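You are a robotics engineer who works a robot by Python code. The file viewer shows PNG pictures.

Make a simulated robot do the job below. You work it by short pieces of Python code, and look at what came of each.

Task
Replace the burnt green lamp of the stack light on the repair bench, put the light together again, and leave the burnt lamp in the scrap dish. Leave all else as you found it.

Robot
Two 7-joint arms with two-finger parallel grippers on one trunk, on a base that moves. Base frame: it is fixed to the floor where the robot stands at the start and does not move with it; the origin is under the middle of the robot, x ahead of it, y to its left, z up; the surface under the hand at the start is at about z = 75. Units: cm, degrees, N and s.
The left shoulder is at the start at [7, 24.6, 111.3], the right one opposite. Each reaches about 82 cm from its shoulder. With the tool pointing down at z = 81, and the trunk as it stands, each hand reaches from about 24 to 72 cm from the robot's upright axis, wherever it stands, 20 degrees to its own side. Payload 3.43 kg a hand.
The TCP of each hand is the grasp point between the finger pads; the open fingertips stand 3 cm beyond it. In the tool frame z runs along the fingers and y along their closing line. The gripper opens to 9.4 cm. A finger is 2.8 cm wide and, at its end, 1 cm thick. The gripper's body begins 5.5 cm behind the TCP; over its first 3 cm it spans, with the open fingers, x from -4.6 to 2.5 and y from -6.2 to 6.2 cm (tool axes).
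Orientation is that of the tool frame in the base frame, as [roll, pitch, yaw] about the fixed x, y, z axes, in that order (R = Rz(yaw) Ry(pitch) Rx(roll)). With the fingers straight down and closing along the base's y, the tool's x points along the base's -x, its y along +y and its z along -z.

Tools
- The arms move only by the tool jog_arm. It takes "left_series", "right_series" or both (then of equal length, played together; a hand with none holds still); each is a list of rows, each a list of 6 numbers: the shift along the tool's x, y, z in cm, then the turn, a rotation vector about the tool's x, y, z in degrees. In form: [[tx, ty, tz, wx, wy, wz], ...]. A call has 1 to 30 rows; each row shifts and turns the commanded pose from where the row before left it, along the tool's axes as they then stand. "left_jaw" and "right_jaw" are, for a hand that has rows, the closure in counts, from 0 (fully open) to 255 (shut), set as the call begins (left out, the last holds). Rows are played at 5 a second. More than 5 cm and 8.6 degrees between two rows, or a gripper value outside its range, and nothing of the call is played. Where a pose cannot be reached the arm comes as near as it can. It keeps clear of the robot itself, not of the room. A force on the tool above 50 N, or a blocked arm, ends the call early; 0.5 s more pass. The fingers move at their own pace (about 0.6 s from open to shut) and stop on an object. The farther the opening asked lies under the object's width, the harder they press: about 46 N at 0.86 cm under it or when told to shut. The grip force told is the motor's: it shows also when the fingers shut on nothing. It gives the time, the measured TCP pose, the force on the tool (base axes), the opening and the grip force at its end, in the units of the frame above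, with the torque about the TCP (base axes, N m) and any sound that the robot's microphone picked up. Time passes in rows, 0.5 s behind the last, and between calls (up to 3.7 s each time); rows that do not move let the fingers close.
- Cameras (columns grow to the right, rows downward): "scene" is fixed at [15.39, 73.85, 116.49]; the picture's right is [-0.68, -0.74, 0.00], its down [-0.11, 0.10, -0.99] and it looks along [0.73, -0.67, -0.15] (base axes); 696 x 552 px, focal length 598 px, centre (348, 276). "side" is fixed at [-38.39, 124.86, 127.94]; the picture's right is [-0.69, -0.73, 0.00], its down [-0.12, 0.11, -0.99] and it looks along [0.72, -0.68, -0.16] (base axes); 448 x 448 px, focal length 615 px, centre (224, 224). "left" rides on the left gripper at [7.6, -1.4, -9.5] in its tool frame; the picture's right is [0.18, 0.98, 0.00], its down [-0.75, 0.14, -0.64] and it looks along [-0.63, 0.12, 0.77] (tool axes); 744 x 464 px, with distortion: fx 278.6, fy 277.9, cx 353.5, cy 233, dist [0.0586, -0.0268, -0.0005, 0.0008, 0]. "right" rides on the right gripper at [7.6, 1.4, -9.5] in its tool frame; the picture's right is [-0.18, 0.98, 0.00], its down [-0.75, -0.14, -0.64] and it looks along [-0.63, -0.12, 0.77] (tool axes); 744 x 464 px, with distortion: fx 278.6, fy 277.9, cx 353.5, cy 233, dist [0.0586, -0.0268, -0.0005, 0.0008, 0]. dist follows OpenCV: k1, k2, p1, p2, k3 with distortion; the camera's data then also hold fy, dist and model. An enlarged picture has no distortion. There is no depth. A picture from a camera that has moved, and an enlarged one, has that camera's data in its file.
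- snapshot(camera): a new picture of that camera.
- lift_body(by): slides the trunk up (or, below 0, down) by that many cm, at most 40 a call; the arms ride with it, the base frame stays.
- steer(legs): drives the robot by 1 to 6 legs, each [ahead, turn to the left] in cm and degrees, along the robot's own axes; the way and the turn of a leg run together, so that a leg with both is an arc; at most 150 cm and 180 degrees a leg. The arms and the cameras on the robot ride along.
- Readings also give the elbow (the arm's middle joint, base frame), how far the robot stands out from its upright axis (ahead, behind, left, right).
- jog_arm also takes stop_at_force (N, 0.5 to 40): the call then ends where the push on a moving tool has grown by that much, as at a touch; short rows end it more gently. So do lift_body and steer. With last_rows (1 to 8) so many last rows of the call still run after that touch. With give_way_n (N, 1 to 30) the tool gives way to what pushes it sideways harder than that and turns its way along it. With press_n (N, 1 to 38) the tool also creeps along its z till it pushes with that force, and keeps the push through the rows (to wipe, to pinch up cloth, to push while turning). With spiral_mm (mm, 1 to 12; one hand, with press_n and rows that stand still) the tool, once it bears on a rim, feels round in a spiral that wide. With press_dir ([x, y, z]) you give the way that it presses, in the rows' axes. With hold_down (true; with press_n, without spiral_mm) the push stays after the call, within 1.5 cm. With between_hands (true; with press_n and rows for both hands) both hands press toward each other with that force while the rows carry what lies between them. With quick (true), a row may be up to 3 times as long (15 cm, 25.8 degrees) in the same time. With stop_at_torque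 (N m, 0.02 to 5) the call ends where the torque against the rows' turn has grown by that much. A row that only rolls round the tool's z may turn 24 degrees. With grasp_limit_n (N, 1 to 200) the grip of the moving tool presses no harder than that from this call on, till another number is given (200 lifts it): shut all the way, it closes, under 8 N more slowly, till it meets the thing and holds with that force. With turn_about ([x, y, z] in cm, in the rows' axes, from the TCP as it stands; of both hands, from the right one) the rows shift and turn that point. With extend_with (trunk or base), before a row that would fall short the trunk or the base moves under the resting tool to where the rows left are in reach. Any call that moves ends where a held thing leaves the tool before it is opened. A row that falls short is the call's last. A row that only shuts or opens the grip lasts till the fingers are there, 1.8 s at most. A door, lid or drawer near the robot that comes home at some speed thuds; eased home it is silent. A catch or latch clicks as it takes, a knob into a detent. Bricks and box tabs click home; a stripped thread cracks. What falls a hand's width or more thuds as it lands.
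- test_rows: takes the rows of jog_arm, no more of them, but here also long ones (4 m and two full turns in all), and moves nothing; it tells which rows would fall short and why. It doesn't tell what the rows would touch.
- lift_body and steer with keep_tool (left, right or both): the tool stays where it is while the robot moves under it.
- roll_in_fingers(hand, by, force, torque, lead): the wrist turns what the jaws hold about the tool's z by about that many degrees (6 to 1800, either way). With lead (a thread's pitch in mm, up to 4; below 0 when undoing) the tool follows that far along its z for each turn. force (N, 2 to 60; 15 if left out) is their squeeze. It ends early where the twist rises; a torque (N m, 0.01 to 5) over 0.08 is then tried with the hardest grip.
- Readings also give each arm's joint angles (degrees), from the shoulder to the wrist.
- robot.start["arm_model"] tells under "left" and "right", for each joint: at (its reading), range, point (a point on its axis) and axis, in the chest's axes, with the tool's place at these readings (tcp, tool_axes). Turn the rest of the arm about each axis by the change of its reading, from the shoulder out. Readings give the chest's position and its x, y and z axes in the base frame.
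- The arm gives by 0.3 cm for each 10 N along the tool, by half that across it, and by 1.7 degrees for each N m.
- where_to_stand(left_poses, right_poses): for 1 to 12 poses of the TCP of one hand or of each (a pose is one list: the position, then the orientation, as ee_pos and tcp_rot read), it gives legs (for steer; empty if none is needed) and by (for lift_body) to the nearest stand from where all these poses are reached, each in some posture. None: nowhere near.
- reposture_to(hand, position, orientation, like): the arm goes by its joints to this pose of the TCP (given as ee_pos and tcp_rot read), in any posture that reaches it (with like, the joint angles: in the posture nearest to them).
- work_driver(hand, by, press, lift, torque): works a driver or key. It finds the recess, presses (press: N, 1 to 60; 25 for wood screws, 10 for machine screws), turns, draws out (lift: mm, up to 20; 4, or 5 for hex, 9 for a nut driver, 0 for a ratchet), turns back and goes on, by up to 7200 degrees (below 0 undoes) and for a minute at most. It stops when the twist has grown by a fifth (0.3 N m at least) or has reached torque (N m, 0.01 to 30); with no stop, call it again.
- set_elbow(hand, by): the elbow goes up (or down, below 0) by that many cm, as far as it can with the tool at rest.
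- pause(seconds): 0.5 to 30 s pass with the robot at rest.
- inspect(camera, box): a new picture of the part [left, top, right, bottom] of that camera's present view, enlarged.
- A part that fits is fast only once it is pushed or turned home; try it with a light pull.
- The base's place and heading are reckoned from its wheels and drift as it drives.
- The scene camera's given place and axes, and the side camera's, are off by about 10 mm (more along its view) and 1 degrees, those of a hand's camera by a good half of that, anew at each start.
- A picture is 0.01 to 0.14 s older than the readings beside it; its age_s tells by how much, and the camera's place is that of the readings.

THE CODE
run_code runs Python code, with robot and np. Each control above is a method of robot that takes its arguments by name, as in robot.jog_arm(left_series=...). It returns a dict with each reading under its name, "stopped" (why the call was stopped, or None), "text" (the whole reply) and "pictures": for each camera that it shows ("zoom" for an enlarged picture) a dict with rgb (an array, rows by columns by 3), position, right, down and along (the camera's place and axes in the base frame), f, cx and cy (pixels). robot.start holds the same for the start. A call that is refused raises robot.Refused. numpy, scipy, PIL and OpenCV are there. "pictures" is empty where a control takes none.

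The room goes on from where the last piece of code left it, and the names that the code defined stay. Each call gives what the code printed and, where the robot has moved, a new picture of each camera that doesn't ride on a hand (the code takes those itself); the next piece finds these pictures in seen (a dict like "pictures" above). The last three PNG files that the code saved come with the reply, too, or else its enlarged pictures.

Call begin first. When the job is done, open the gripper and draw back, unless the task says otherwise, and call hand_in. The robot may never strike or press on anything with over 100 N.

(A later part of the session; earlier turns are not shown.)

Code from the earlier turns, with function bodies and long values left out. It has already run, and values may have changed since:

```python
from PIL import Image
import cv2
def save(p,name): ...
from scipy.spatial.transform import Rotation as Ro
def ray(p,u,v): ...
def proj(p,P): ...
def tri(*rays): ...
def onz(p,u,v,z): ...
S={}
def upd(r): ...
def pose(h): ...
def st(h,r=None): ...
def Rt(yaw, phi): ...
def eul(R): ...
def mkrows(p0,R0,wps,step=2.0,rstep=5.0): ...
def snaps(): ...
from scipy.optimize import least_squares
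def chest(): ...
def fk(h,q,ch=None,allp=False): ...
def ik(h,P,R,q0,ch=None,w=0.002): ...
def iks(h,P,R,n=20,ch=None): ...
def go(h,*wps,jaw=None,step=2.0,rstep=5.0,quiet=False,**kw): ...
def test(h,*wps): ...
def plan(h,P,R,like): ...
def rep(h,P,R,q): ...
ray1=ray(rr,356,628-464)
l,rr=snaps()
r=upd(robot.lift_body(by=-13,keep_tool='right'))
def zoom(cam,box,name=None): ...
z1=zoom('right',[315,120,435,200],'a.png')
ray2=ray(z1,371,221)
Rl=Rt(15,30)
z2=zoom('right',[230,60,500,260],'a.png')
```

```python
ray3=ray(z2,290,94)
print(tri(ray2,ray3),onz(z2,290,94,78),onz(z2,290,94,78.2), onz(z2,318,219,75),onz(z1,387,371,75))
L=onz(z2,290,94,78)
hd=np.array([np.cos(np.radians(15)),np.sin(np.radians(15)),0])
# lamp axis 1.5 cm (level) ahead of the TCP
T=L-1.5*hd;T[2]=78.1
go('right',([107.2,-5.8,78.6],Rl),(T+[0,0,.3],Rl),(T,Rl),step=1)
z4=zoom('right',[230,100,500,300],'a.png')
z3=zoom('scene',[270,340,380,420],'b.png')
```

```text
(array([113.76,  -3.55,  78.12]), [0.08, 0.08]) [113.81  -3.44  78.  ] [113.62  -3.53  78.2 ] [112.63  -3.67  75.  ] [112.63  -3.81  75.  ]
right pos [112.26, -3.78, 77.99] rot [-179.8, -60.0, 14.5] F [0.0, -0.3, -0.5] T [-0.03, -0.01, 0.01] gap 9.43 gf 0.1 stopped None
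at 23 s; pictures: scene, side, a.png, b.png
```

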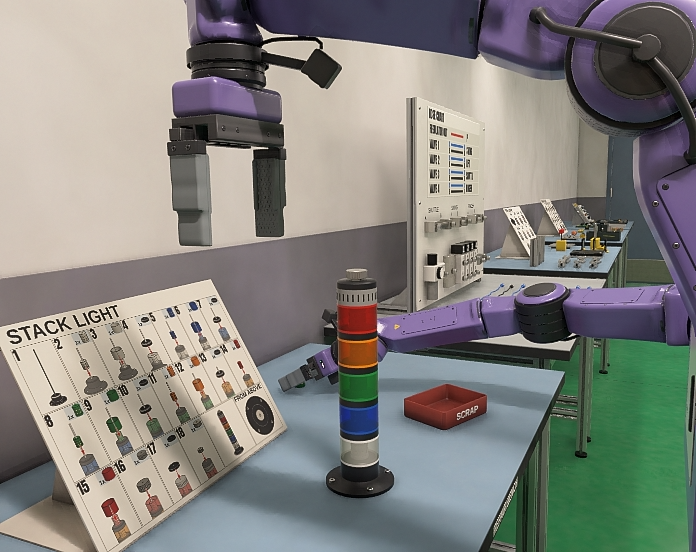

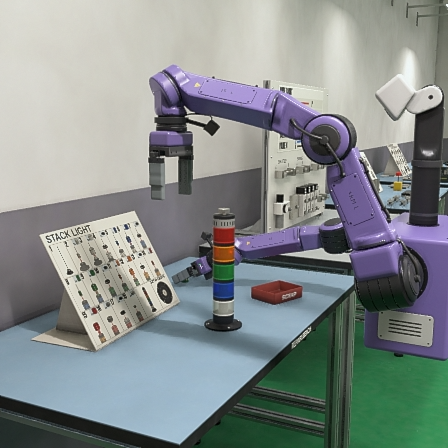

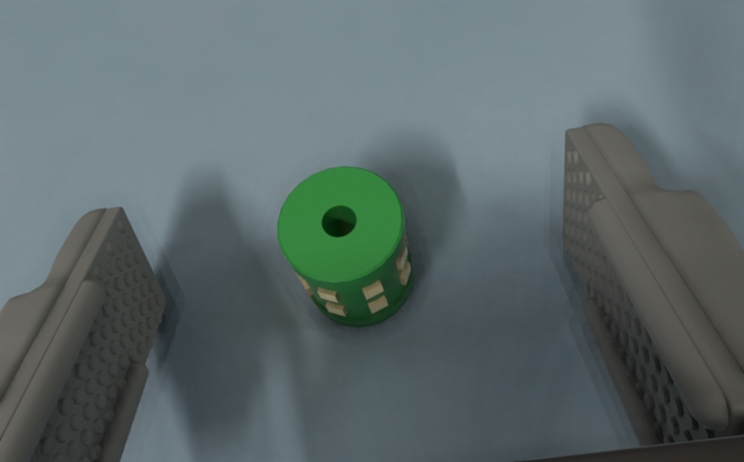

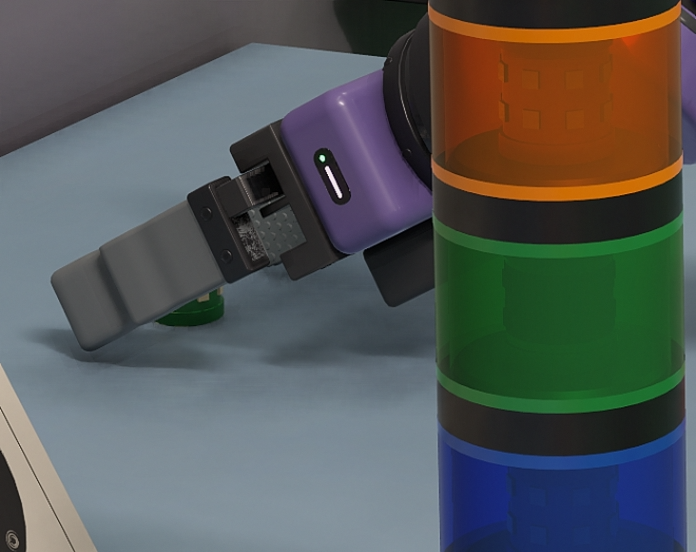

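```python
p,R=pose('right')
print(proj(z4,[p+R@[1.4,-4.7,3],p+R@[1.4,4.7,3],p+R@[-1.4,-4.7,3],p+R@[-1.4,4.7,3]]))
print(R.T@(onz(z4,339,221,78.1)-p))
def grip(h,jaw,lim=None,n=1):
    a={h+'_series':[[0]*6]*n,h+'_jaw':jaw}
    if lim: a['grasp_limit_n']=lim
    r=upd(robot.jog_arm(**a));st(h);return r
grip('right',150,12)
z5=zoom('right',[230,100,500,300],'a.png')
```

```text
[[115.02 197.12]
 [552.77 122.23]
 [161.48 294.84]
 [550.6  236.08]]
[0.91 0.22 1.36]
right pos [112.27, -3.85, 77.89] rot [-179.8, -60.0, 14.5] F [0.4, 0.1, -0.4] T [0.03, 0.02, -0.02] gap 4.01 gf 0.0 stopped None
at 27 s; pictures: scene, side, a.png
```

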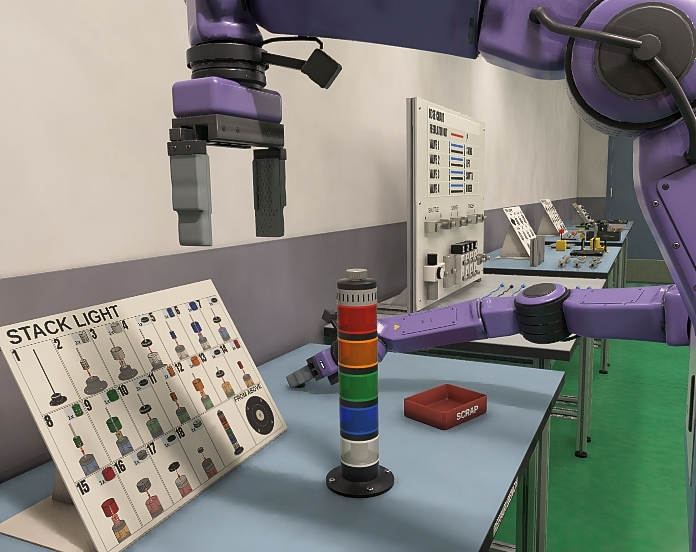

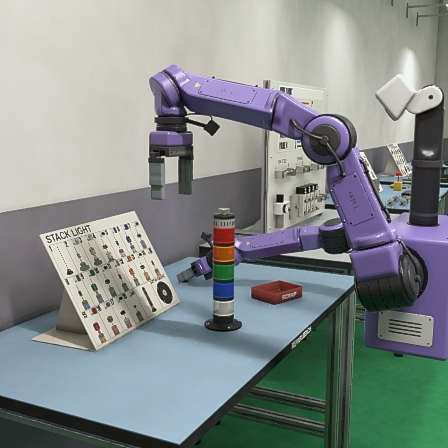

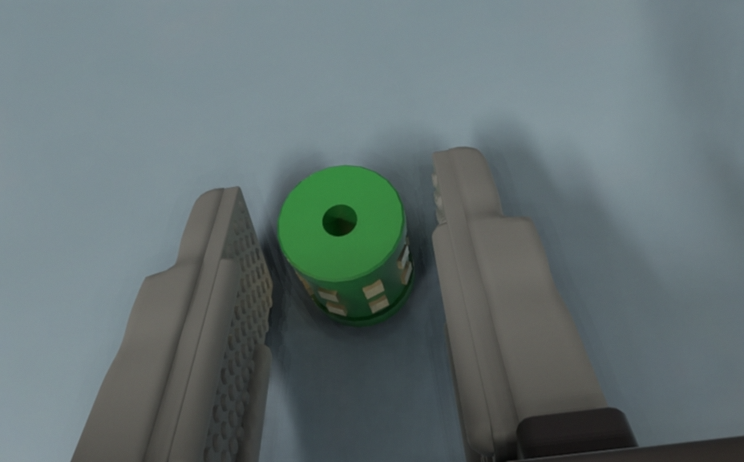

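```python
grip('right',255,15,n=3)
z5=zoom('right',[230,100,500,300],'a.png')
pg,Rg=pose('right')
go('right',pg+[0,0,2],step=0.5)
go('right',pg+[-4,-1,10],[92,-8,95])
r=upd(robot.lift_body(by=13,keep_tool='right'));st('right');print(S['right_joint angles'],S['chest position'])
z6=zoom('right',[230,100,500,300],'b.png')
test('right',([66,7,90],Rt(45,30)),([65,8,78],Rt(45,30)))
```

```text
right pos [112.27, -3.88, 77.89] rot [-179.8, -60.0, 14.5] F [0.0, 0.3, -0.1] T [-0.01, -0.03, 0.0] gap 2.35 gf 12.7 stopped None
right pos [112.21, -3.85, 79.96] rot [-179.8, -59.8, 14.6] F [-0.2, -0.2, -0.4] T [0.02, 0.0, -0.01] gap 2.35 gf 13.0 stopped None
right pos [91.95, -8.01, 95.19] rot [-179.8, -59.9, 14.5] F [0.3, -0.3, 0.0] T [0.01, 0.0, -0.02] gap 2.35 gf 13.2 stopped None
right pos [91.89, -8.11, 95.25] rot [-179.9, -59.9, 14.6] F [0.0, -0.5, 0.4] T [0.01, 0.01, 0.0] gap 2.35 gf 12.5 stopped None
[105.2, 63.8, 61.6, 111.6, 12.5, 55.6, 69.8] [22.89, -0.07, 111.31]
every row is in reach
at 37 s; pictures: scene, side, a.png, b.png
```

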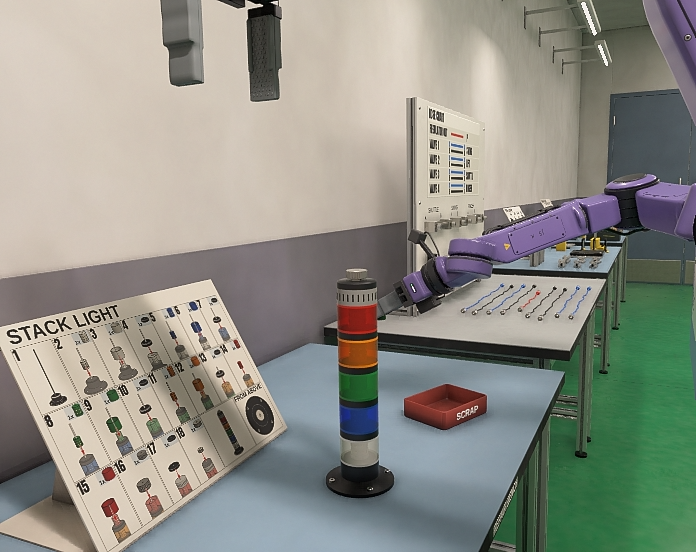

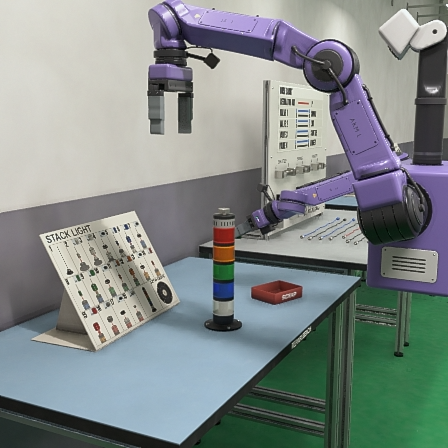

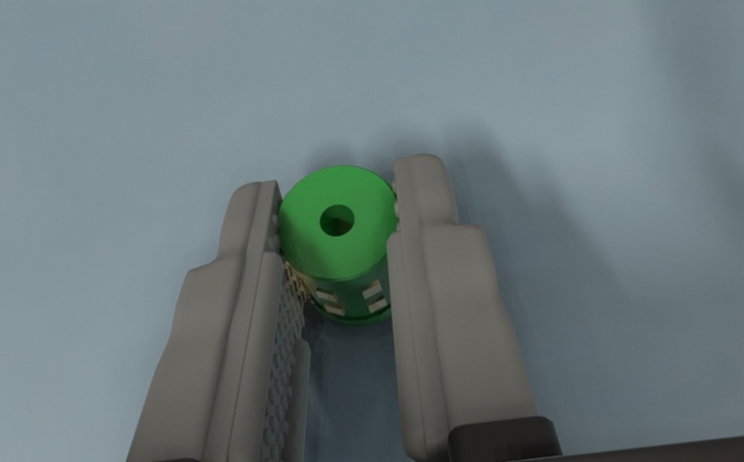

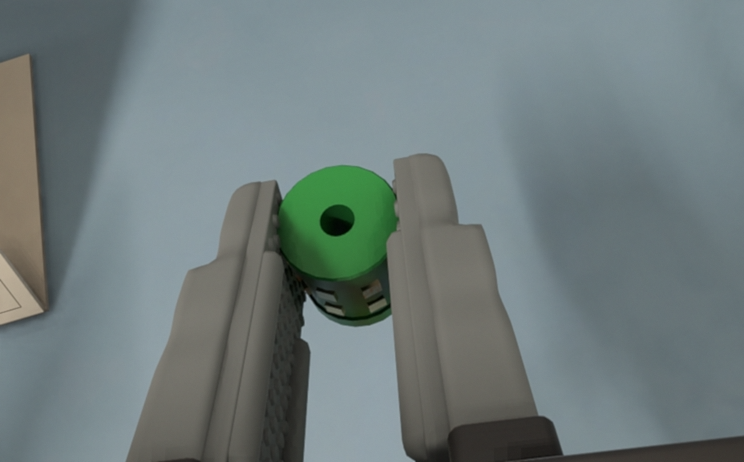

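```python
Rp=Rt(45,30)
go('right',([72,-3,90],Rt(30,30)),([65,6,82],Rp),step=3)
go('right',([65,6,78.6],Rp),step=1)
go('right',([65,6,77.6],Rp),step=0.1,stop_at_force=2.5)
z6=zoom('right',[230,100,500,300],'a.png')
z3=zoom('scene',[400,420,560,552],'b.png');print(S['right_joint angles'])
```

```text
right pos [64.73, 5.83, 82.15] rot [-180.0, -60.3, 45.1] F [0.4, 0.3, -0.1] T [-0.01, -0.03, 0.02] gap 2.35 gf 13.3 stopped None
right pos [65.25, 6.42, 78.45] rot [180.0, -59.6, 45.4] F [0.1, -0.3, 0.7] T [0.0, 0.0, -0.02] gap 2.35 gf 12.2 stopped None
STOP stopped in row 8 (right hand): the force on the tool changed by as much as was asked; the commanded pose now lies on the row's line, as far along as the tool got
right pos [65.1, 6.0, 78.0] rot [180.0, -59.8, 44.7] F [0.7, 0.6, 0.3] T [0.03, 0.0, -0.01] gap 2.35 gf 13.3 stopped stopped in row 8 (right hand): the force on the tool changed by as much as was asked; the commanded pose now lies on the row's line, as far along as the tool got
[77.5, 45.6, 52.5, 128.6, -38.7, 71.0, 87.2]
at 43 s; pictures: scene, side, a.png, b.png
```

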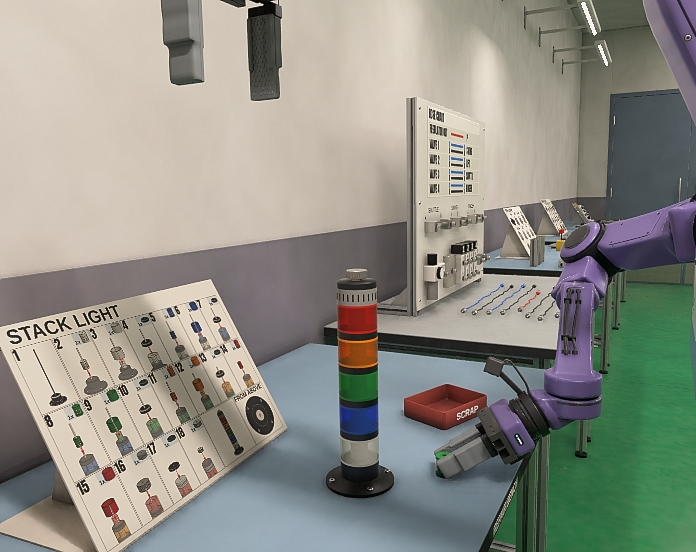

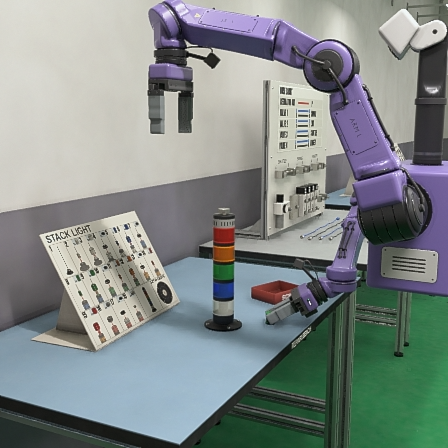

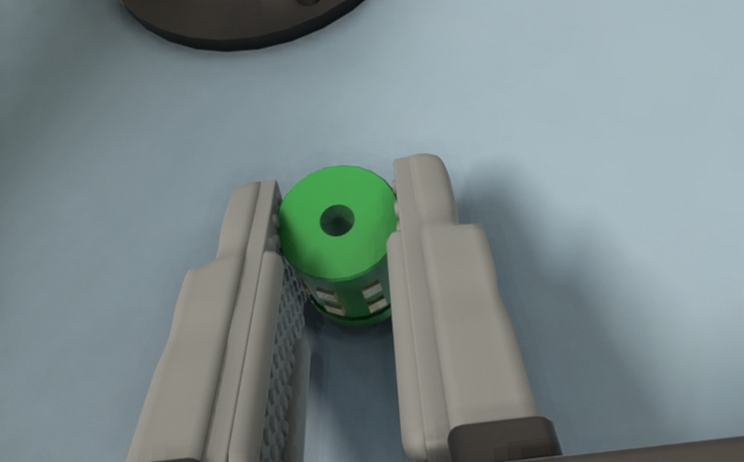

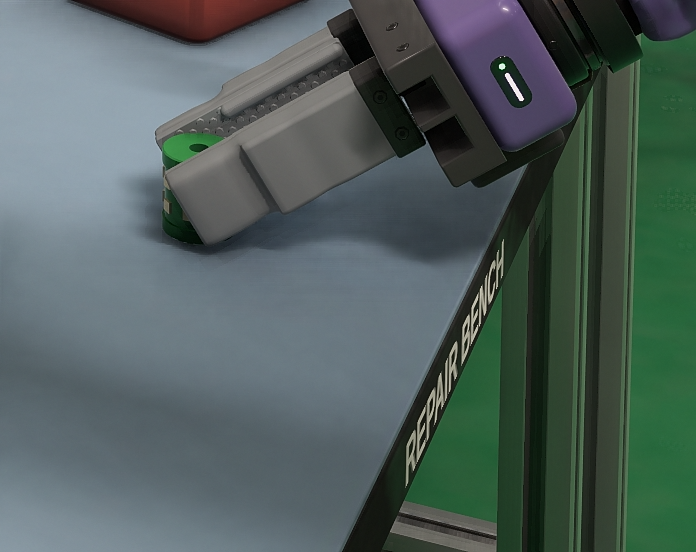

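```python
grip('right',120,n=2)
go('right',([63.5,4.5,82],Rp),step=1)
for i in range(3):
    upd(robot.pause(seconds=0.7));st('right')
z6=zoom('right',[200,40,520,300],'a.png')
go('right',([66,2,98],Rt(55,15)),step=2)
for i in range(3):
    upd(robot.pause(seconds=0.7));st('right')
print(S['right_joint angles'])
l,rr=snaps()
```

```text
right pos [65.1, 6.0, 77.98] rot [-180.0, -59.8, 44.7] F [0.0, -0.2, 0.7] T [0.02, 0.0, -0.01] gap 4.95 gf 0.0 stopped None
right pos [63.3, 4.64, 81.89] rot [180.0, -59.8, 44.8] F [0.8, 0.0, 0.1] T [-0.02, 0.02, 0.01] gap 4.95 gf 0.0 stopped None
right pos [63.33, 4.64, 81.89] rot [-180.0, -59.9, 44.7] F [-0.1, 0.0, 0.2] T [0.0, -0.02, 0.0] gap 4.95 gf 0.2 stopped None
right pos [63.33, 4.64, 81.89] rot [-180.0, -59.9, 44.7] F [0.3, -0.2, -0.2] T [0.0, 0.0, 0.01] gap 4.95 gf 0.2 stopped None
right pos [63.33, 4.64, 81.89] rot [-180.0, -59.9, 44.7] F [-1.4, 0.0, 0.6] T [0.01, 0.01, 0.01] gap 4.95 gf 0.0 stopped None
right pos [64.45, 3.61, 87.36] rot [179.8, -65.0, 48.5] F [-0.4, -0.2, 0.9] T [0.02, 0.0, -0.02] gap 4.95 gf 0.2 stopped None
right pos [64.45, 3.62, 87.35] rot [179.8, -65.0, 48.5] F [-0.7, -0.3, -0.7] T [-0.02, 0.01, 0.0] gap 4.95 gf 0.0 stopped None
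right pos [64.44, 3.62, 87.35] rot [179.8, -65.0, 48.5] F [0.3, -1.0, 0.0] T [-0.03, 0.01, 0.01] gap 4.95 gf 0.1 stopped None
right pos [64.45, 3.62, 87.35] rot [179.8, -65.0, 48.5] F [-0.2, 0.1, 0.6] T [0.0, 0.0, 0.0] gap 4.95 gf 0.1 stopped None
[89.4, 60.7, 51.0, 143.9, -35.5, 64.4, 82.5]
at 50 s; pictures: scene, side, a.png, c.png
```

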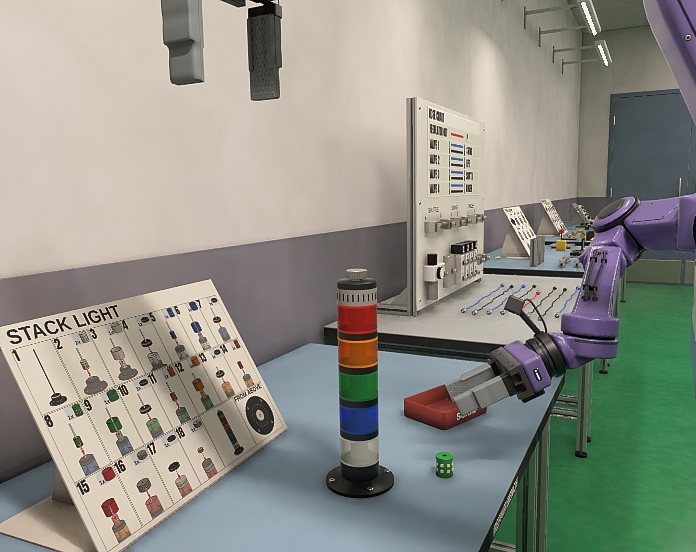

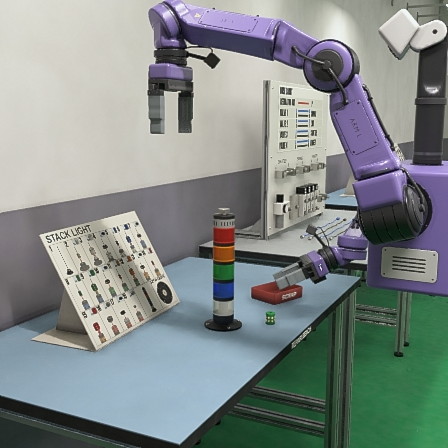

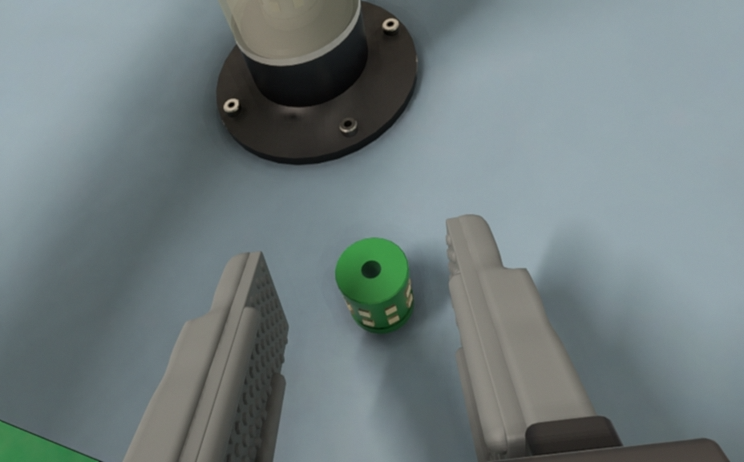

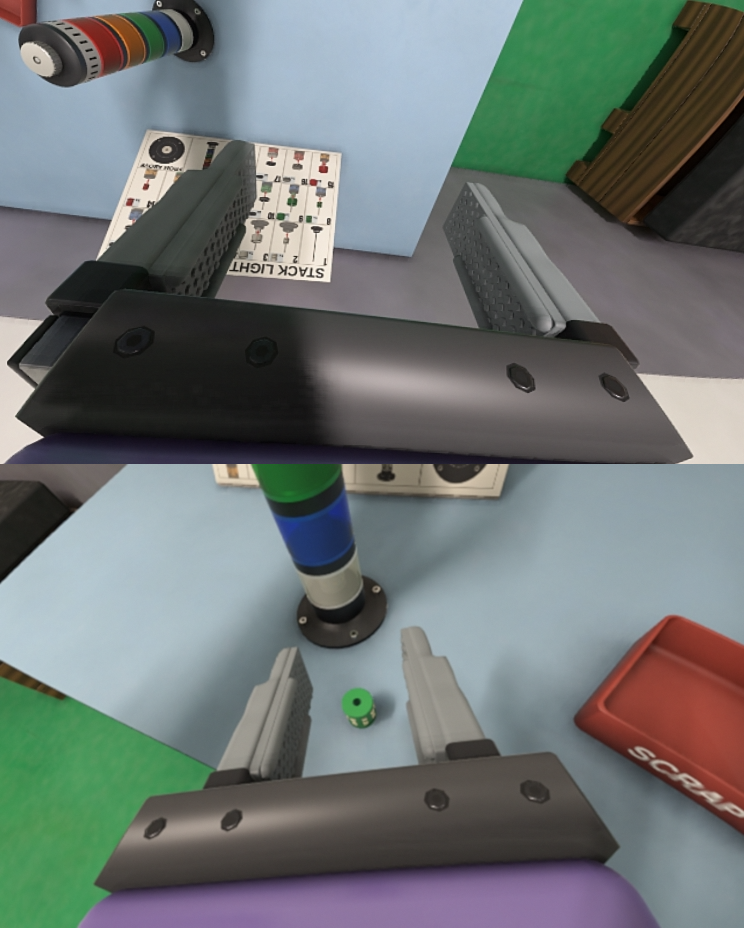

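```python
def go(h,*wps,jaw=None,step=2.0,rstep=5.0,quiet=False,**kw):
    wps=[w if isinstance(w,tuple) else (w,None) for w in wps]
    p0,R0=pose(h)
    rows=mkrows(p0,R0,wps,step,rstep)
    r=None
    for i in range(0,len(rows),30):
        a={h+'_series':rows[i:i+30]}
        if jaw is not None: a[h+'_jaw']=jaw
        r=upd(robot.jog_arm(**a,**kw))
        ex=extra(r)
        if ex: print('  >>',ex)
        if r['stopped'] or 'short' in ex: break
    if not quiet: st(h)
    return r
def extra(r):
    known=('t:','left_','right_','trunk travel','robot x','stands out','chest ','left joints','right joints')
    return ' | '.join(x for x in r['text'].split('\n') if x.strip() and not x.startswith(known))
def st(h,r=None):
    print(h,'pos',S[h+'_ee_pos'],'rot',S[h+'_tcp_rot'],'F',S[h+'_contact_force'],'T',S[h+'_torque'],'gap',S[h+'_finger_gap'],'gf',S[h+'_grip_force'])
go('right',[67,2,88],step=1)
go('right',([76,-3,95],Rt(60,20)),step=2)
for m,q,e in iks('right',[77,2,103],Rt(100,-20),14)[:5]: print('  ',round(m),q.round(0),e.round(0))
print(S['right_joint angles'])
test('right',([78,1,103],Rt(100,-20)))
```

```text
right pos [67.01, 2.05, 87.8] rot [179.9, -65.0, 48.5] F [0.4, 0.7, -1.1] T [0.01, -0.03, 0.0] gap 4.95 gf 0.0
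right pos [76.26, -3.02, 94.92] rot [-179.3, -70.2, 59.6] F [1.0, -1.2, 0.2] T [0.0, 0.02, -0.02] gap 4.95 gf 0.0
   46 [ 88.  62.  69.  98.  56. -72.  68.] [ 60. -39. 110.]
   46 [ 79.  63.  79.  98.  50. -69.  70.] [ 60. -40. 108.]
   46 [100.  59.  54.  98.  66. -76.  64.] [ 61. -38. 112.]
   46 [ 77.  64.  82.  98.  49. -69.  71.] [ 59. -40. 107.]
   9 [ 103.   57.   49.   98. -155.   78. -161.] [ 61. -38. 113.]
[120.5, 83.3, 39.5, 130.7, 10.1, 6.8, 67.7]
every row is in reach
at 54 s; pictures: scene, side
```

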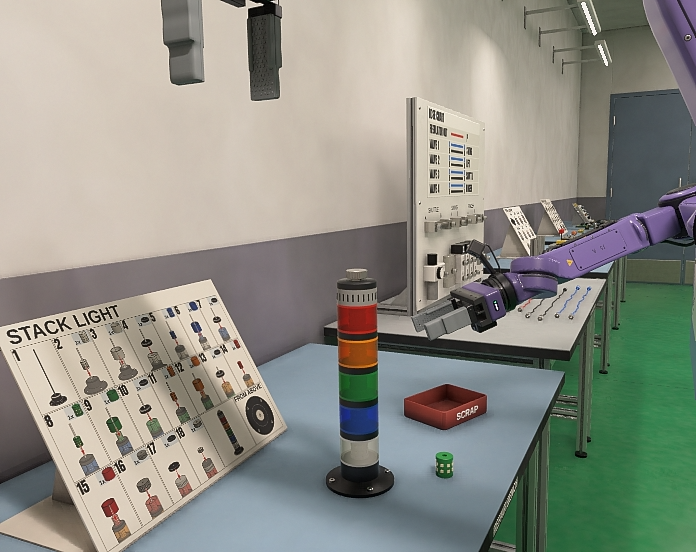

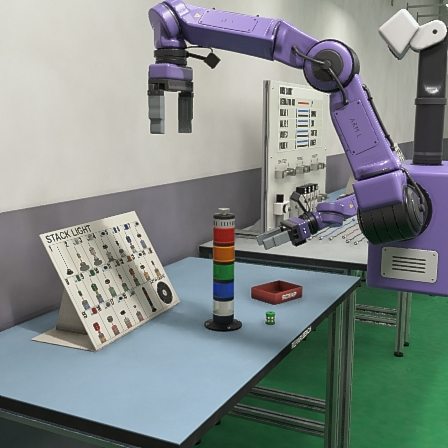

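```python
P,R=[77,1,103],Rt(100,-20)
q=plan('right',P,R,[88,62,69,98,56,-72,68])
rep('right',P,R,q)
grip('right',0)
P,R=[72,32,122],Rt(0,45)
q=plan('left',P,R,[125,35,70,105,40,80,50])
zr=zoom('right',[250,20,480,300],'a.png')
```

```text
q [ 88.  64.  69.  98.  56. -73.  69.] err 0.0
  tcp [76. -3. 95.] wrist [ 67. -19. 101.] elbow [ 52. -46. 112.]
  tcp [76. -2. 95.] wrist [ 70. -19. 101.] elbow [ 53. -46. 112.]
  tcp [76. -1. 96.] wrist [ 72. -19. 100.] elbow [ 55. -45. 112.]
  tcp [76.  0. 97.] wrist [ 74. -18.  99.] elbow [ 56. -43. 112.]
  tcp [76.  1. 99.] wrist [ 76. -18.  99.] elbow [ 57. -42. 112.]
  tcp [ 77.   1. 101.] wrist [ 78. -17.  98.] elbow [ 59. -41. 111.]
  tcp [ 77.   1. 103.] wrist [ 80. -17.  97.] elbow [ 60. -40. 110.]
right pos [76.93, 1.03, 102.98] rot [0.0, -69.9, -79.9] F [-1.0, 0.0, -0.2] T [-0.01, -0.03, -0.01] gap 4.95 gf 0.1
[89.4, 63.4, 66.7, 98.2, 57.2, -73.5, 68.4]
right pos [76.94, 1.06, 102.95] rot [0.0, -69.7, -79.9] F [-0.2, 0.0, 0.7] T [0.02, -0.01, -0.03] gap 9.37 gf 0.0
q [128.  47.  83. 101.  69.  83.  14.] err 0.001
  tcp [ 61.  45. 129.] wrist [ 61.  45. 148.] elbow [ 32.  31. 138.]
  tcp [ 72.  35. 124.] wrist [ 66.  44. 140.] elbow [ 33.  34. 136.]
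  tcp [ 80.  28. 126.] wrist [ 68.  40. 134.] elbow [ 34.  38. 134.]
  tcp [ 84.  27. 129.] wrist [ 68.  37. 131.] elbow [ 35.  41. 132.]
  tcp [ 85.  30. 129.] wrist [ 66.  34. 131.] elbow [ 34.  44. 130.]
  tcp [ 81.  32. 125.] wrist [ 63.  32. 133.] elbow [ 33.  47. 127.]
  tcp [ 72.  32. 122.] wrist [ 59.  32. 135.] elbow [ 32.  49. 125.]
at 57 s; pictures: scene, side, a.png
```

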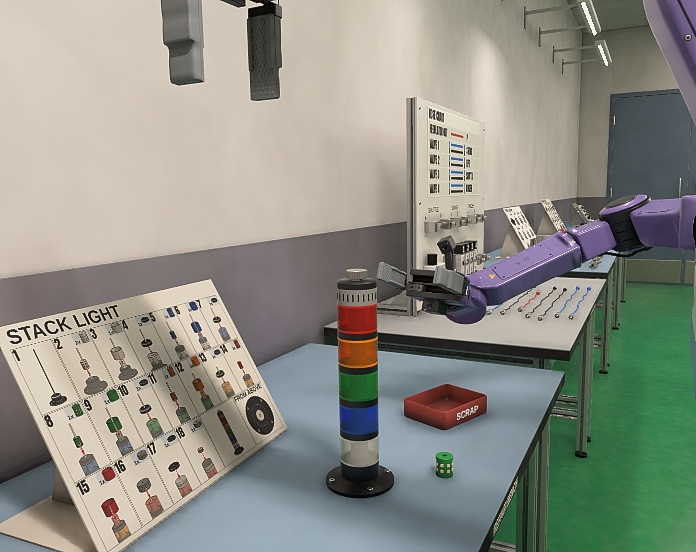

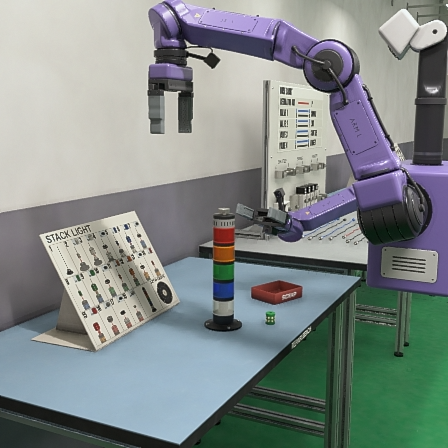

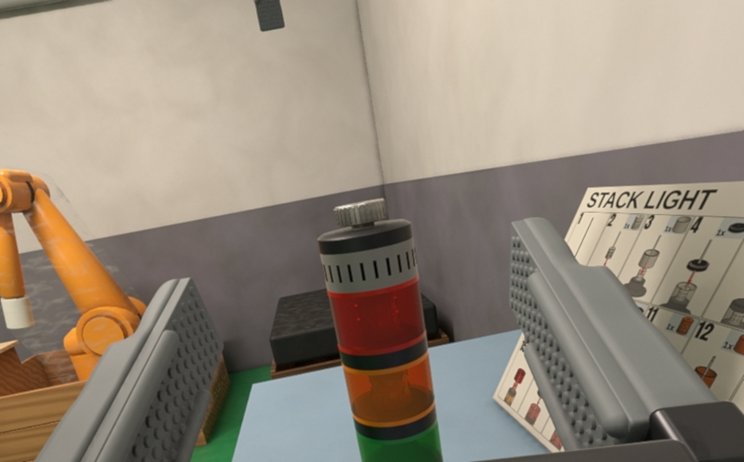

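```python
rep('left',P,R,q)
go('left',([68,19,116],Rt(0,45)))
print(S['left_joint angles'])
l=robot.snapshot(camera='left')['pictures']['left'];save(l,'a.png')
def zoomat(cam,P,w=124,name=None,mark=None):
    p=robot.snapshot(camera=cam)['pictures'][cam]
    u,v=proj(p,P)[0];H,W=p['rgb'].shape[:2];hh=w*H/W
    u=np.clip(u,w/2,W-w/2);v=np.clip(v,hh/2,H-hh/2)
    z=zoom(cam,[round(u-w/2),round(v-hh/2),round(u+w/2),round(v+hh/2)])
    if name:
        im=np.ascontiguousarray(z['rgb']).copy()
        if mark is not None:
            for x,y in proj(z,mark): cv2.drawMarker(im,(int(round(x)),int(round(y))),(255,0,255),cv2.MARKER_CROSS,9,1)
        Image.fromarray(im).save(name)
    return z
NUT=np.array([73.6,17.4,106.1])
zl=zoomat('left',NUT,170,'b.png',NUT)
zr=zoomat('right',NUT,124,'c.png',NUT)
```

```text
left pos [72.11, 32.02, 122.06] rot [-179.8, -45.0, -0.3] F [-0.8, 0.1, 0.4] T [-0.01, 0.01, -0.03] gap 9.39 gf 0.0
[129.7, 47.2, 81.9, 100.5, 70.0, 82.2, 14.6]
left pos [67.98, 18.94, 115.89] rot [-179.8, -45.0, -0.3] F [-0.4, 0.3, -0.4] T [0.04, 0.0, 0.01] gap 9.39 gf 0.0
[129.6, 37.7, 82.3, 116.5, 61.5, 82.5, 41.7]
at 63 s; pictures: scene, side, a.png, b.png, c.png
```

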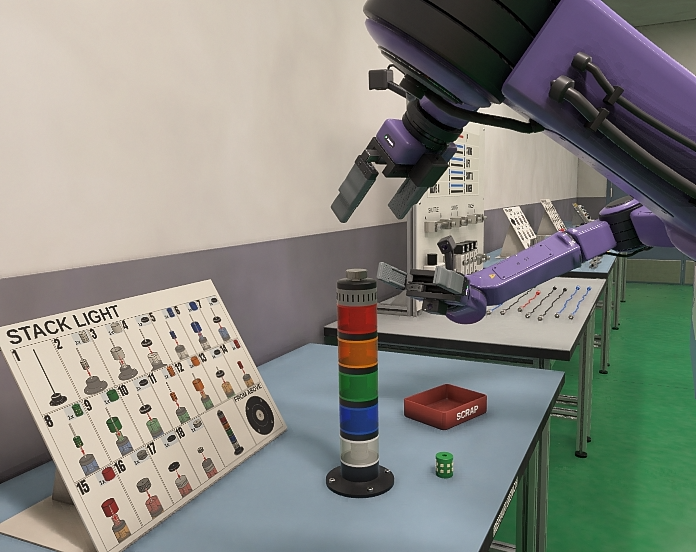

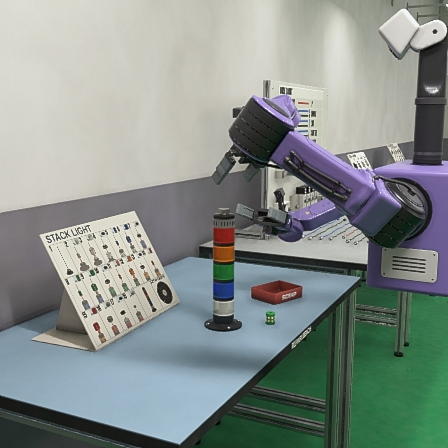

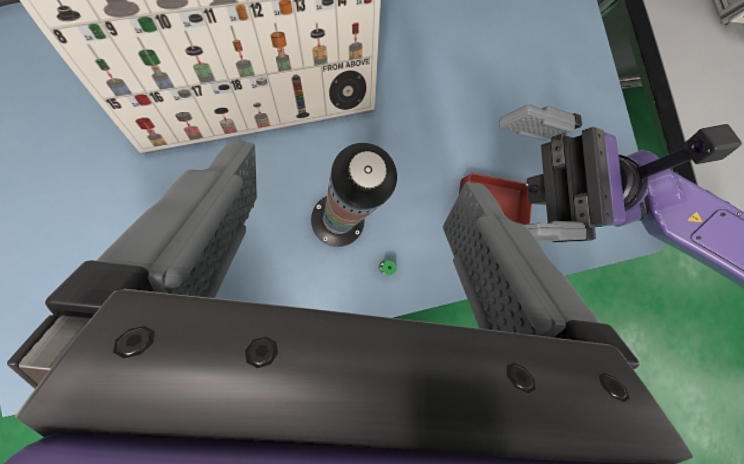

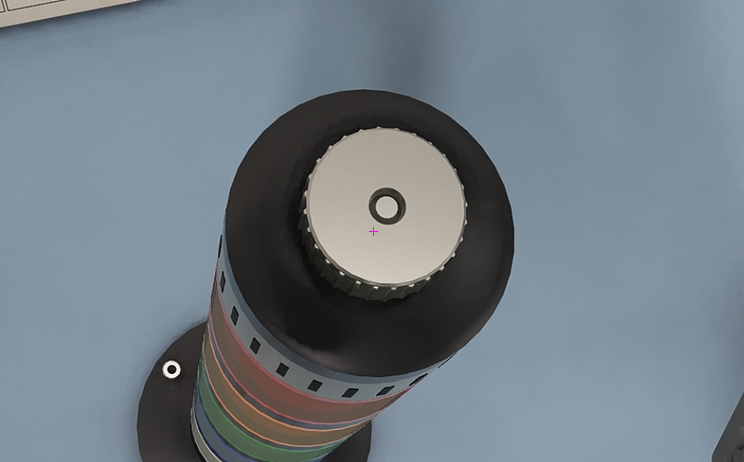

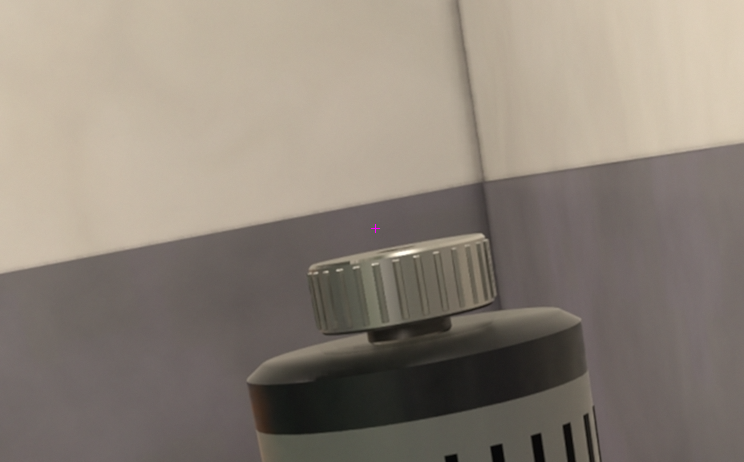

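```python
def findhole(z,guess,rad=70):
    im=z['rgb'];g=cv2.GaussianBlur(cv2.cvtColor(im,cv2.COLOR_RGB2GRAY),(0,0),1.0)
    best=None
    for th in (90,110,130,70):
        cs,hi=cv2.findContours((g<th).astype(np.uint8),cv2.RETR_LIST,cv2.CHAIN_APPROX_NONE)
        for c in cs:
            if len(c)<40: continue
            c=cv2.convexHull(c) 
            if len(c)<8: continue
            e=cv2.fitEllipse(c);o,d=ray(z,*e[0]);dist=np.linalg.norm(guess-o)
            D=max(e[1])/z['f']*dist*(d@z['along'])
            if 0.52<D<0.85 and np.linalg.norm(np.cross(guess-o,d))<1.5:
                if best is None: best=(np.array(e[0]),D)
        if best: break
    return best
NUT=np.array([74.0,17.0,105.8])
obs=[];tiles=[]
def take(h='left'):
    z=zoomat(h,NUT,124);b=findhole(z,NUT);p,R=pose(h)
    im=np.ascontiguousarray(z['rgb']).copy()
    if b is not None:
        obs.append(dict(z=z,uv=b[0],p=p,R=R));u,v=b[0]
        cv2.drawMarker(im,(int(round(u)),int(round(v))),(255,0,255),cv2.MARKER_CROSS,9,1)
    else: u,v=372,231
    print(b)
    M=np.float32([[1,0,90-u],[0,1,90-v]]);tiles.append(cv2.warpAffine(im,M,(180,180)))
def hdv(y): return np.array([np.cos(np.radians(y)),np.sin(np.radians(y)),0])
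take()
for yaw,phi,back,up in [(0,30,2,6),(25,30,5,6),(-45,30,2,6),(-45,55,1,7),(-20,75,0,7),(-70,85,0,7)]:
    r=go('left',(NUT-back*hdv(yaw)+[0,0,up],Rt(yaw,phi)),quiet=True);print(S['left_joint angles']);take()
Image.fromarray(np.hstack(tiles)).save('a.png')
```

```text
(array([361.68, 212.17]), np.float64(0.6839276065343937))
[122.3, 33.7, 77.7, 120.4, 35.3, 74.9, 62.4]
(array([341.42, 217.73]), np.float64(0.7167397913048739))
[131.3, 16.6, 74.5, 115.6, 33.7, 102.6, 74.8]
(array([351.72, 190.9 ]), np.float64(0.6943599786613602))
[107.0, 48.5, 87.1, 110.0, 96.3, 41.0, -13.8]
(array([355.27, 259.53]), np.float64(0.7049871975342128))
[119.6, 32.9, 81.4, 93.5, 97.1, 72.2, -23.9]
(array([343.37, 260.06]), np.float64(0.6591064948686416))
[128.1, 16.0, 72.1, 78.5, 93.8, 93.1, -8.4]
(array([347.32, 223.52]), np.float64(0.6916384394779423))
[126.0, 7.9, 69.7, 64.0, 95.8, 109.7, -72.9]
(array([362.16, 261.01]), np.float64(0.6823772532926236))
at 76 s; pictures: scene, side, a.png
```

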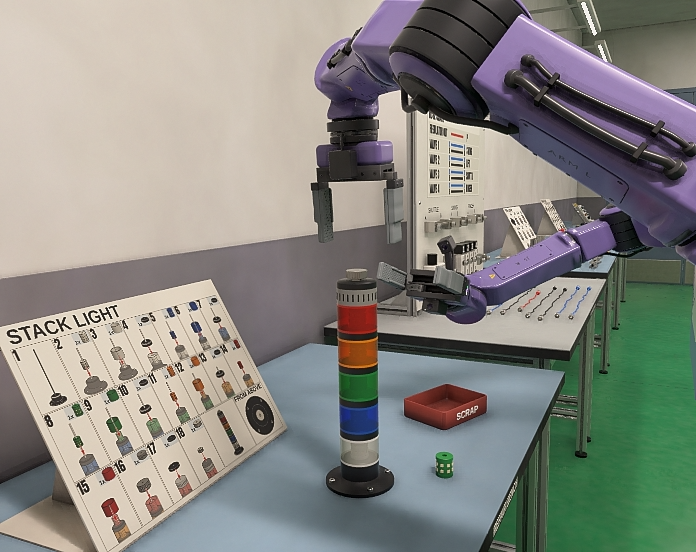

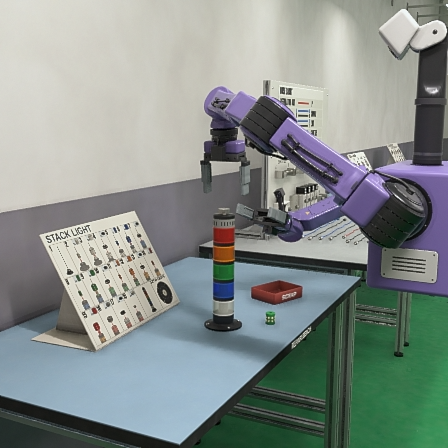

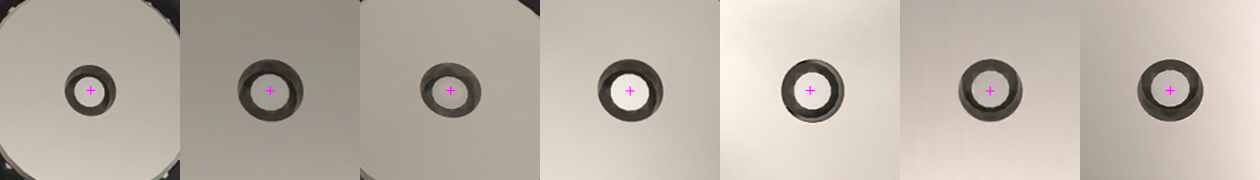

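```python
tiles=[]
for yaw,phi,back,up in [(-130,90,0,5),(-40,90,3,12),(40,90,0,5),(110,90,-2,6)]:
    r=go('left',(NUT-back*hdv(yaw)+[0,0,up],Rt(yaw,phi)),quiet=True,rstep=7);print(S['left_joint angles']);take()
Image.fromarray(np.hstack(tiles)).save('a.png')
def corr(z,x):
    C=np.stack([z['right'],z['down'],z['along']],1)
    C2=C@Ro.from_rotvec(np.radians(x[3:6])).as_matrix()
    o=dict(z);o['position']=np.array(z['position'])+C@x[:3];o['right'],o['down'],o['along']=C2.T
    return o
def res(x):
    out=[]
    for o in obs:
        zc=corr(o['z'],x[:6]);d=np.linalg.norm(x[6:]-zc['position'])
        out+=list((proj(zc,x[6:])[0]-o['uv'])/zc['f']*d/0.05)
    return np.r_[out,x[:3]/0.5,x[3:6]/0.6]
s=least_squares(res,np.r_[np.zeros(6),NUT]);print(s.x);print((s.fun[:-6]*0.05).reshape(-1,2))
print(np.sqrt(np.diag(np.linalg.inv(s.jac.T@s.jac))))
```

```text
[125.0, 5.5, 68.2, 63.8, 92.0, 111.7, -133.1]
(array([435.67, 253.77]), np.float64(0.7067043232889477))
[133.7, 8.1, 65.7, 63.0, 94.6, 119.8, -50.9]
(array([356.  , 202.55]), np.float64(0.7749921106375757))
[126.2, 4.9, 65.8, 63.6, 95.5, 110.1, 36.7]
(array([361.07, 172.73]), np.float64(0.7240277970558622))
[129.7, 7.9, 62.6, 66.9, 98.6, 108.8, 105.2]
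(array([419.28, 187.13]), np.float64(0.7082549241151274))
[ -0.24   0.06   1.22   0.42  -0.04   0.01  74.02  17.53 105.9 ]
[[-0.06 -0.08]
 [-0.05  0.05]
 [ 0.04 -0.  ]
 [-0.03  0.03]
 [ 0.1  -0.07]
 [-0.02  0.05]
 [ 0.08 -0.07]
 [-0.08  0.06]
 [ 0.01  0.05]
 [-0.02 -0.02]
 [ 0.02 -0.01]]
[0.11 0.12 0.15 0.43 0.39 0.28 0.02 0.02 0.06]
at 87 s; pictures: scene, side, a.png
```

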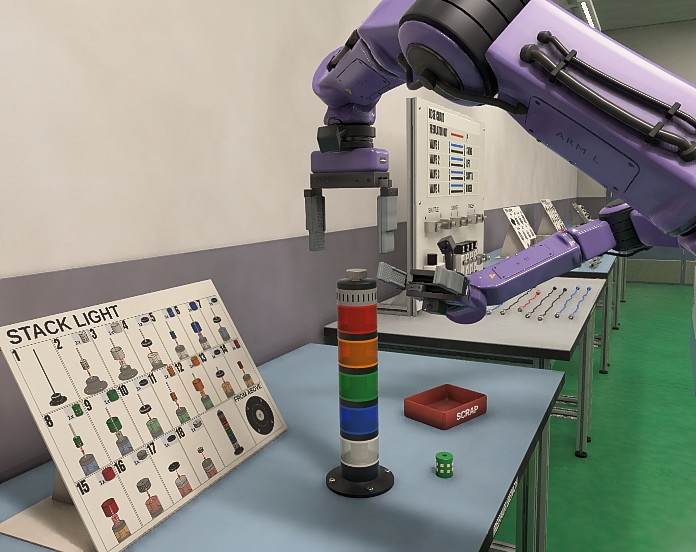

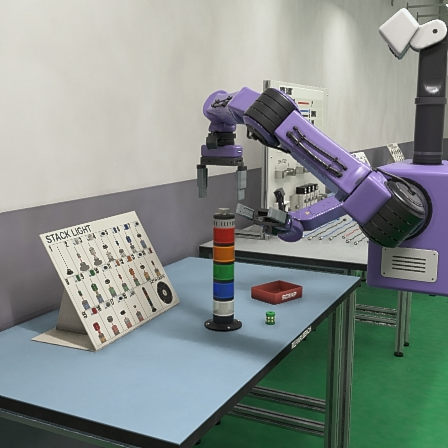

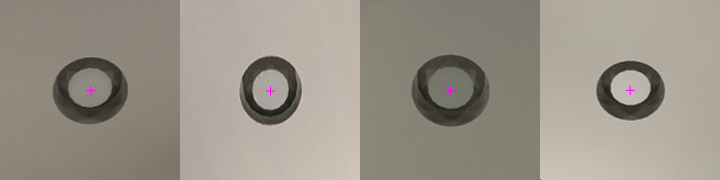

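```python
CL=s.x[:6].copy();NUT=s.x[6:].copy()
def fine(h,P,R,tol=0.04,rtol=0.25,n=5,verbose=False,gain=0.8,**kw):
    P=np.array(P,float)
    for i in range(n+1):
        p0,R0=pose(h);e=P-p0;rv=np.degrees(Ro.from_matrix(R0.T@R).as_rotvec())
        if verbose: print('   err',e,rv)
        if (np.linalg.norm(e)<tol and np.linalg.norm(rv)<rtol) or i==n: break
        assert np.linalg.norm(e)<1.5 and np.linalg.norm(rv)<5,(e,rv)
        row=[float(x) for x in list(R0.T@e*gain)+list(rv*gain)]
        r=upd(robot.jog_arm(**{h+'_series':[row,[0]*6]},**kw))
        if r['stopped']: print(r['stopped']);break
    st(h)
RD=Rt(0,90)
go('left',([NUT[0],NUT[1],110.5],RD),jaw=120,rstep=7)
fine('left',[NUT[0],NUT[1],110.5],RD,verbose=True)
go('left',([NUT[0],NUT[1],107.95],RD),step=0.5,stop_at_force=4)
fine('left',[NUT[0],NUT[1],107.95],RD,verbose=True)
print(S['left_joint angles'])
zl=zoomat('left',NUT,250,'a.png')
zr=zoomat('right',NUT,124,'b.png')
zs=zoomat('scene',NUT,116,'c.png')
```

```text
left pos [74.01, 17.39, 110.64] rot [-179.8, 0.1, 0.0] F [-0.5, 0.0, -0.2] T [-0.02, -0.01, -0.01] gap 5.04 gf 0.1
   err [ 0.01  0.14 -0.14] [-0.2  0.1 -0. ]
   err [0.01 0.01 0.16] [ 0.2 -0.2 -0.1]
   err [ 0.01  0.05 -0.16] [-0.1  0.  -0. ]
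   err [ 0.02 -0.15  0.02] [-0.2  0.1 -0. ]
   err [ 0.03  0.04 -0.01] [ 0.2 -0.2 -0. ]
   err [0.02 0.02 0.02] [-0.   0.1 -0. ]
left pos [74.0, 17.51, 110.48] rot [-180.0, 0.1, 0.0] F [-0.8, -0.2, 0.5] T [0.01, 0.0, 0.01] gap 5.04 gf 0.0
left pos [74.06, 17.58, 108.1] rot [-179.9, 0.1, 0.0] F [0.3, -0.2, 0.4] T [-0.03, 0.01, 0.02] gap 5.04 gf 0.1
   err [-0.04 -0.05 -0.15] [-0.1  0.1 -0. ]
   err [ 0.03 -0.02  0.01] [-0.1  0.1 -0. ]
left pos [73.99, 17.55, 107.94] rot [-179.9, 0.1, 0.0] F [0.1, 0.8, -0.7] T [-0.01, 0.0, 0.02] gap 5.04 gf 0.1
[123.6, 7.0, 66.4, 67.4, 93.9, 106.5, 0.1]
at 97 s; pictures: scene, side, a.png, b.png, c.png
```

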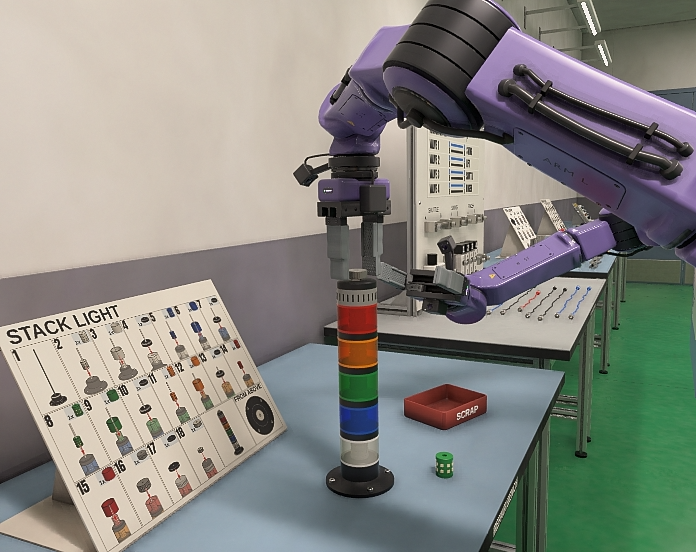

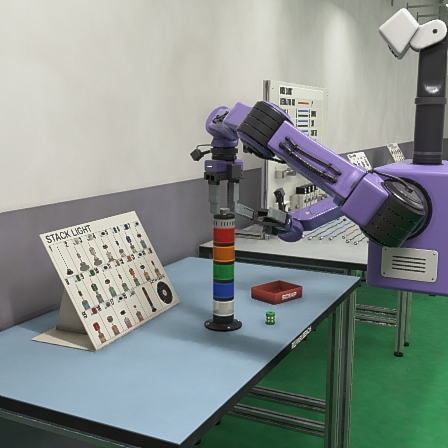

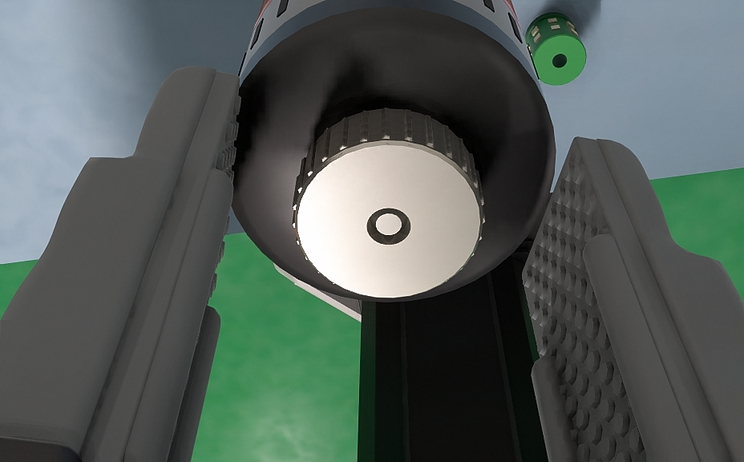

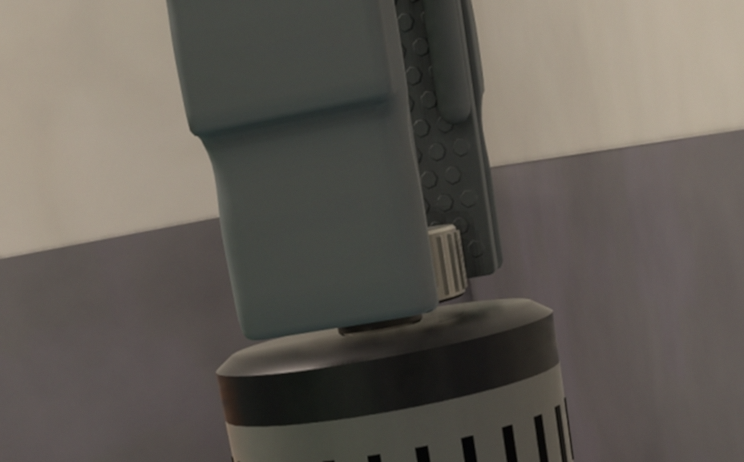

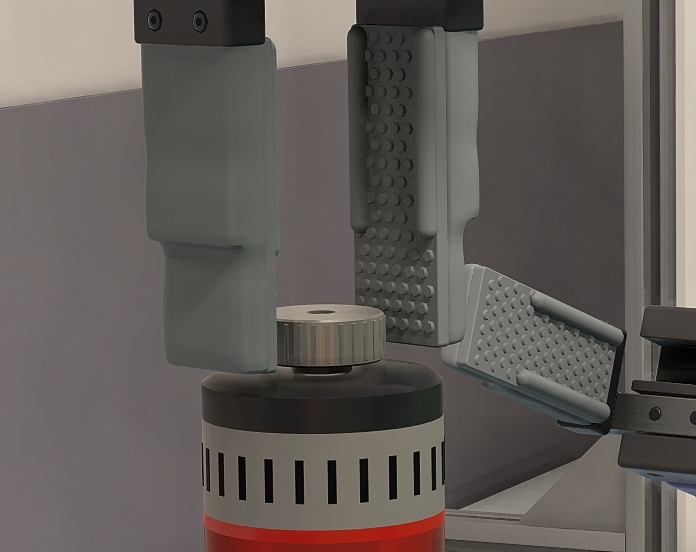

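```python
grip('left',255,15,n=4)
zl0=zoomat('left',NUT,200,'a.png')
r=upd(robot.roll_in_fingers(hand='left',by=-360,force=20,lead=-1.0));print(r['text'])
zl=zoomat('left',NUT,200,'b.png')
zs=zoomat('scene',NUT,116,'c.png')
```

```text
left pos [74.03, 17.49, 108.02] rot [179.9, -0.2, -0.1] F [-0.8, 0.1, 0.2] T [0.02, 0.01, 0.04] gap 2.82 gf 12.2
t: 132.8
left_ee_pos: [73.74, 17.64, 108.0]
left_tcp_rot: [179.6, -0.4, 0.1]
left_contact_force: [-0.2, -0.3, 0.7]
left_mean force: [0.03, -0.11, 0.03]
left_torque: [0.0, 0.02, 0.01]
left_finger_gap: 4.33
left_grip_force: 0.0
left_joint angles: [121.6, 9.0, 70.2, 68.9, 89.6, 107.8, 1.1]
left_elbow: [45.03, 35.24, 125.82]
right_ee_pos: [77.02, 1.02, 102.85]
right_tcp_rot: [-0.1, -69.8, -79.9]
right_contact_force: [-0.5, 0.4, 0.3]
right_mean force: [-0.06, 0.14, -0.07]
right_torque: [-0.03, -0.01, 0.03]
right_finger_gap: 9.37
right_grip_force: 0.2
right_joint angles: [89.2, 63.3, 66.7, 98.0, 57.3, -73.6, 68.2]
right_elbow: [59.88, -39.82, 109.89]
trunk travel left (down, up): [-69.4, 14.6]
robot x, y, heading: [23.05, -0.08, 19.0]
stands out: [64.1, 27.2, 34.0, 56.5]
chest position: [23.0, -0.0, 111.44]
chest axes: [[0.9477, 0.3191, -0.0002], [-0.3191, 0.9477, 0.0002], [0.0002, -0.0001, 1.0]]
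fingers rolled: -360.0
strokes: 4
at 133 s; pictures: scene, side, a.png, b.png, c.png
```

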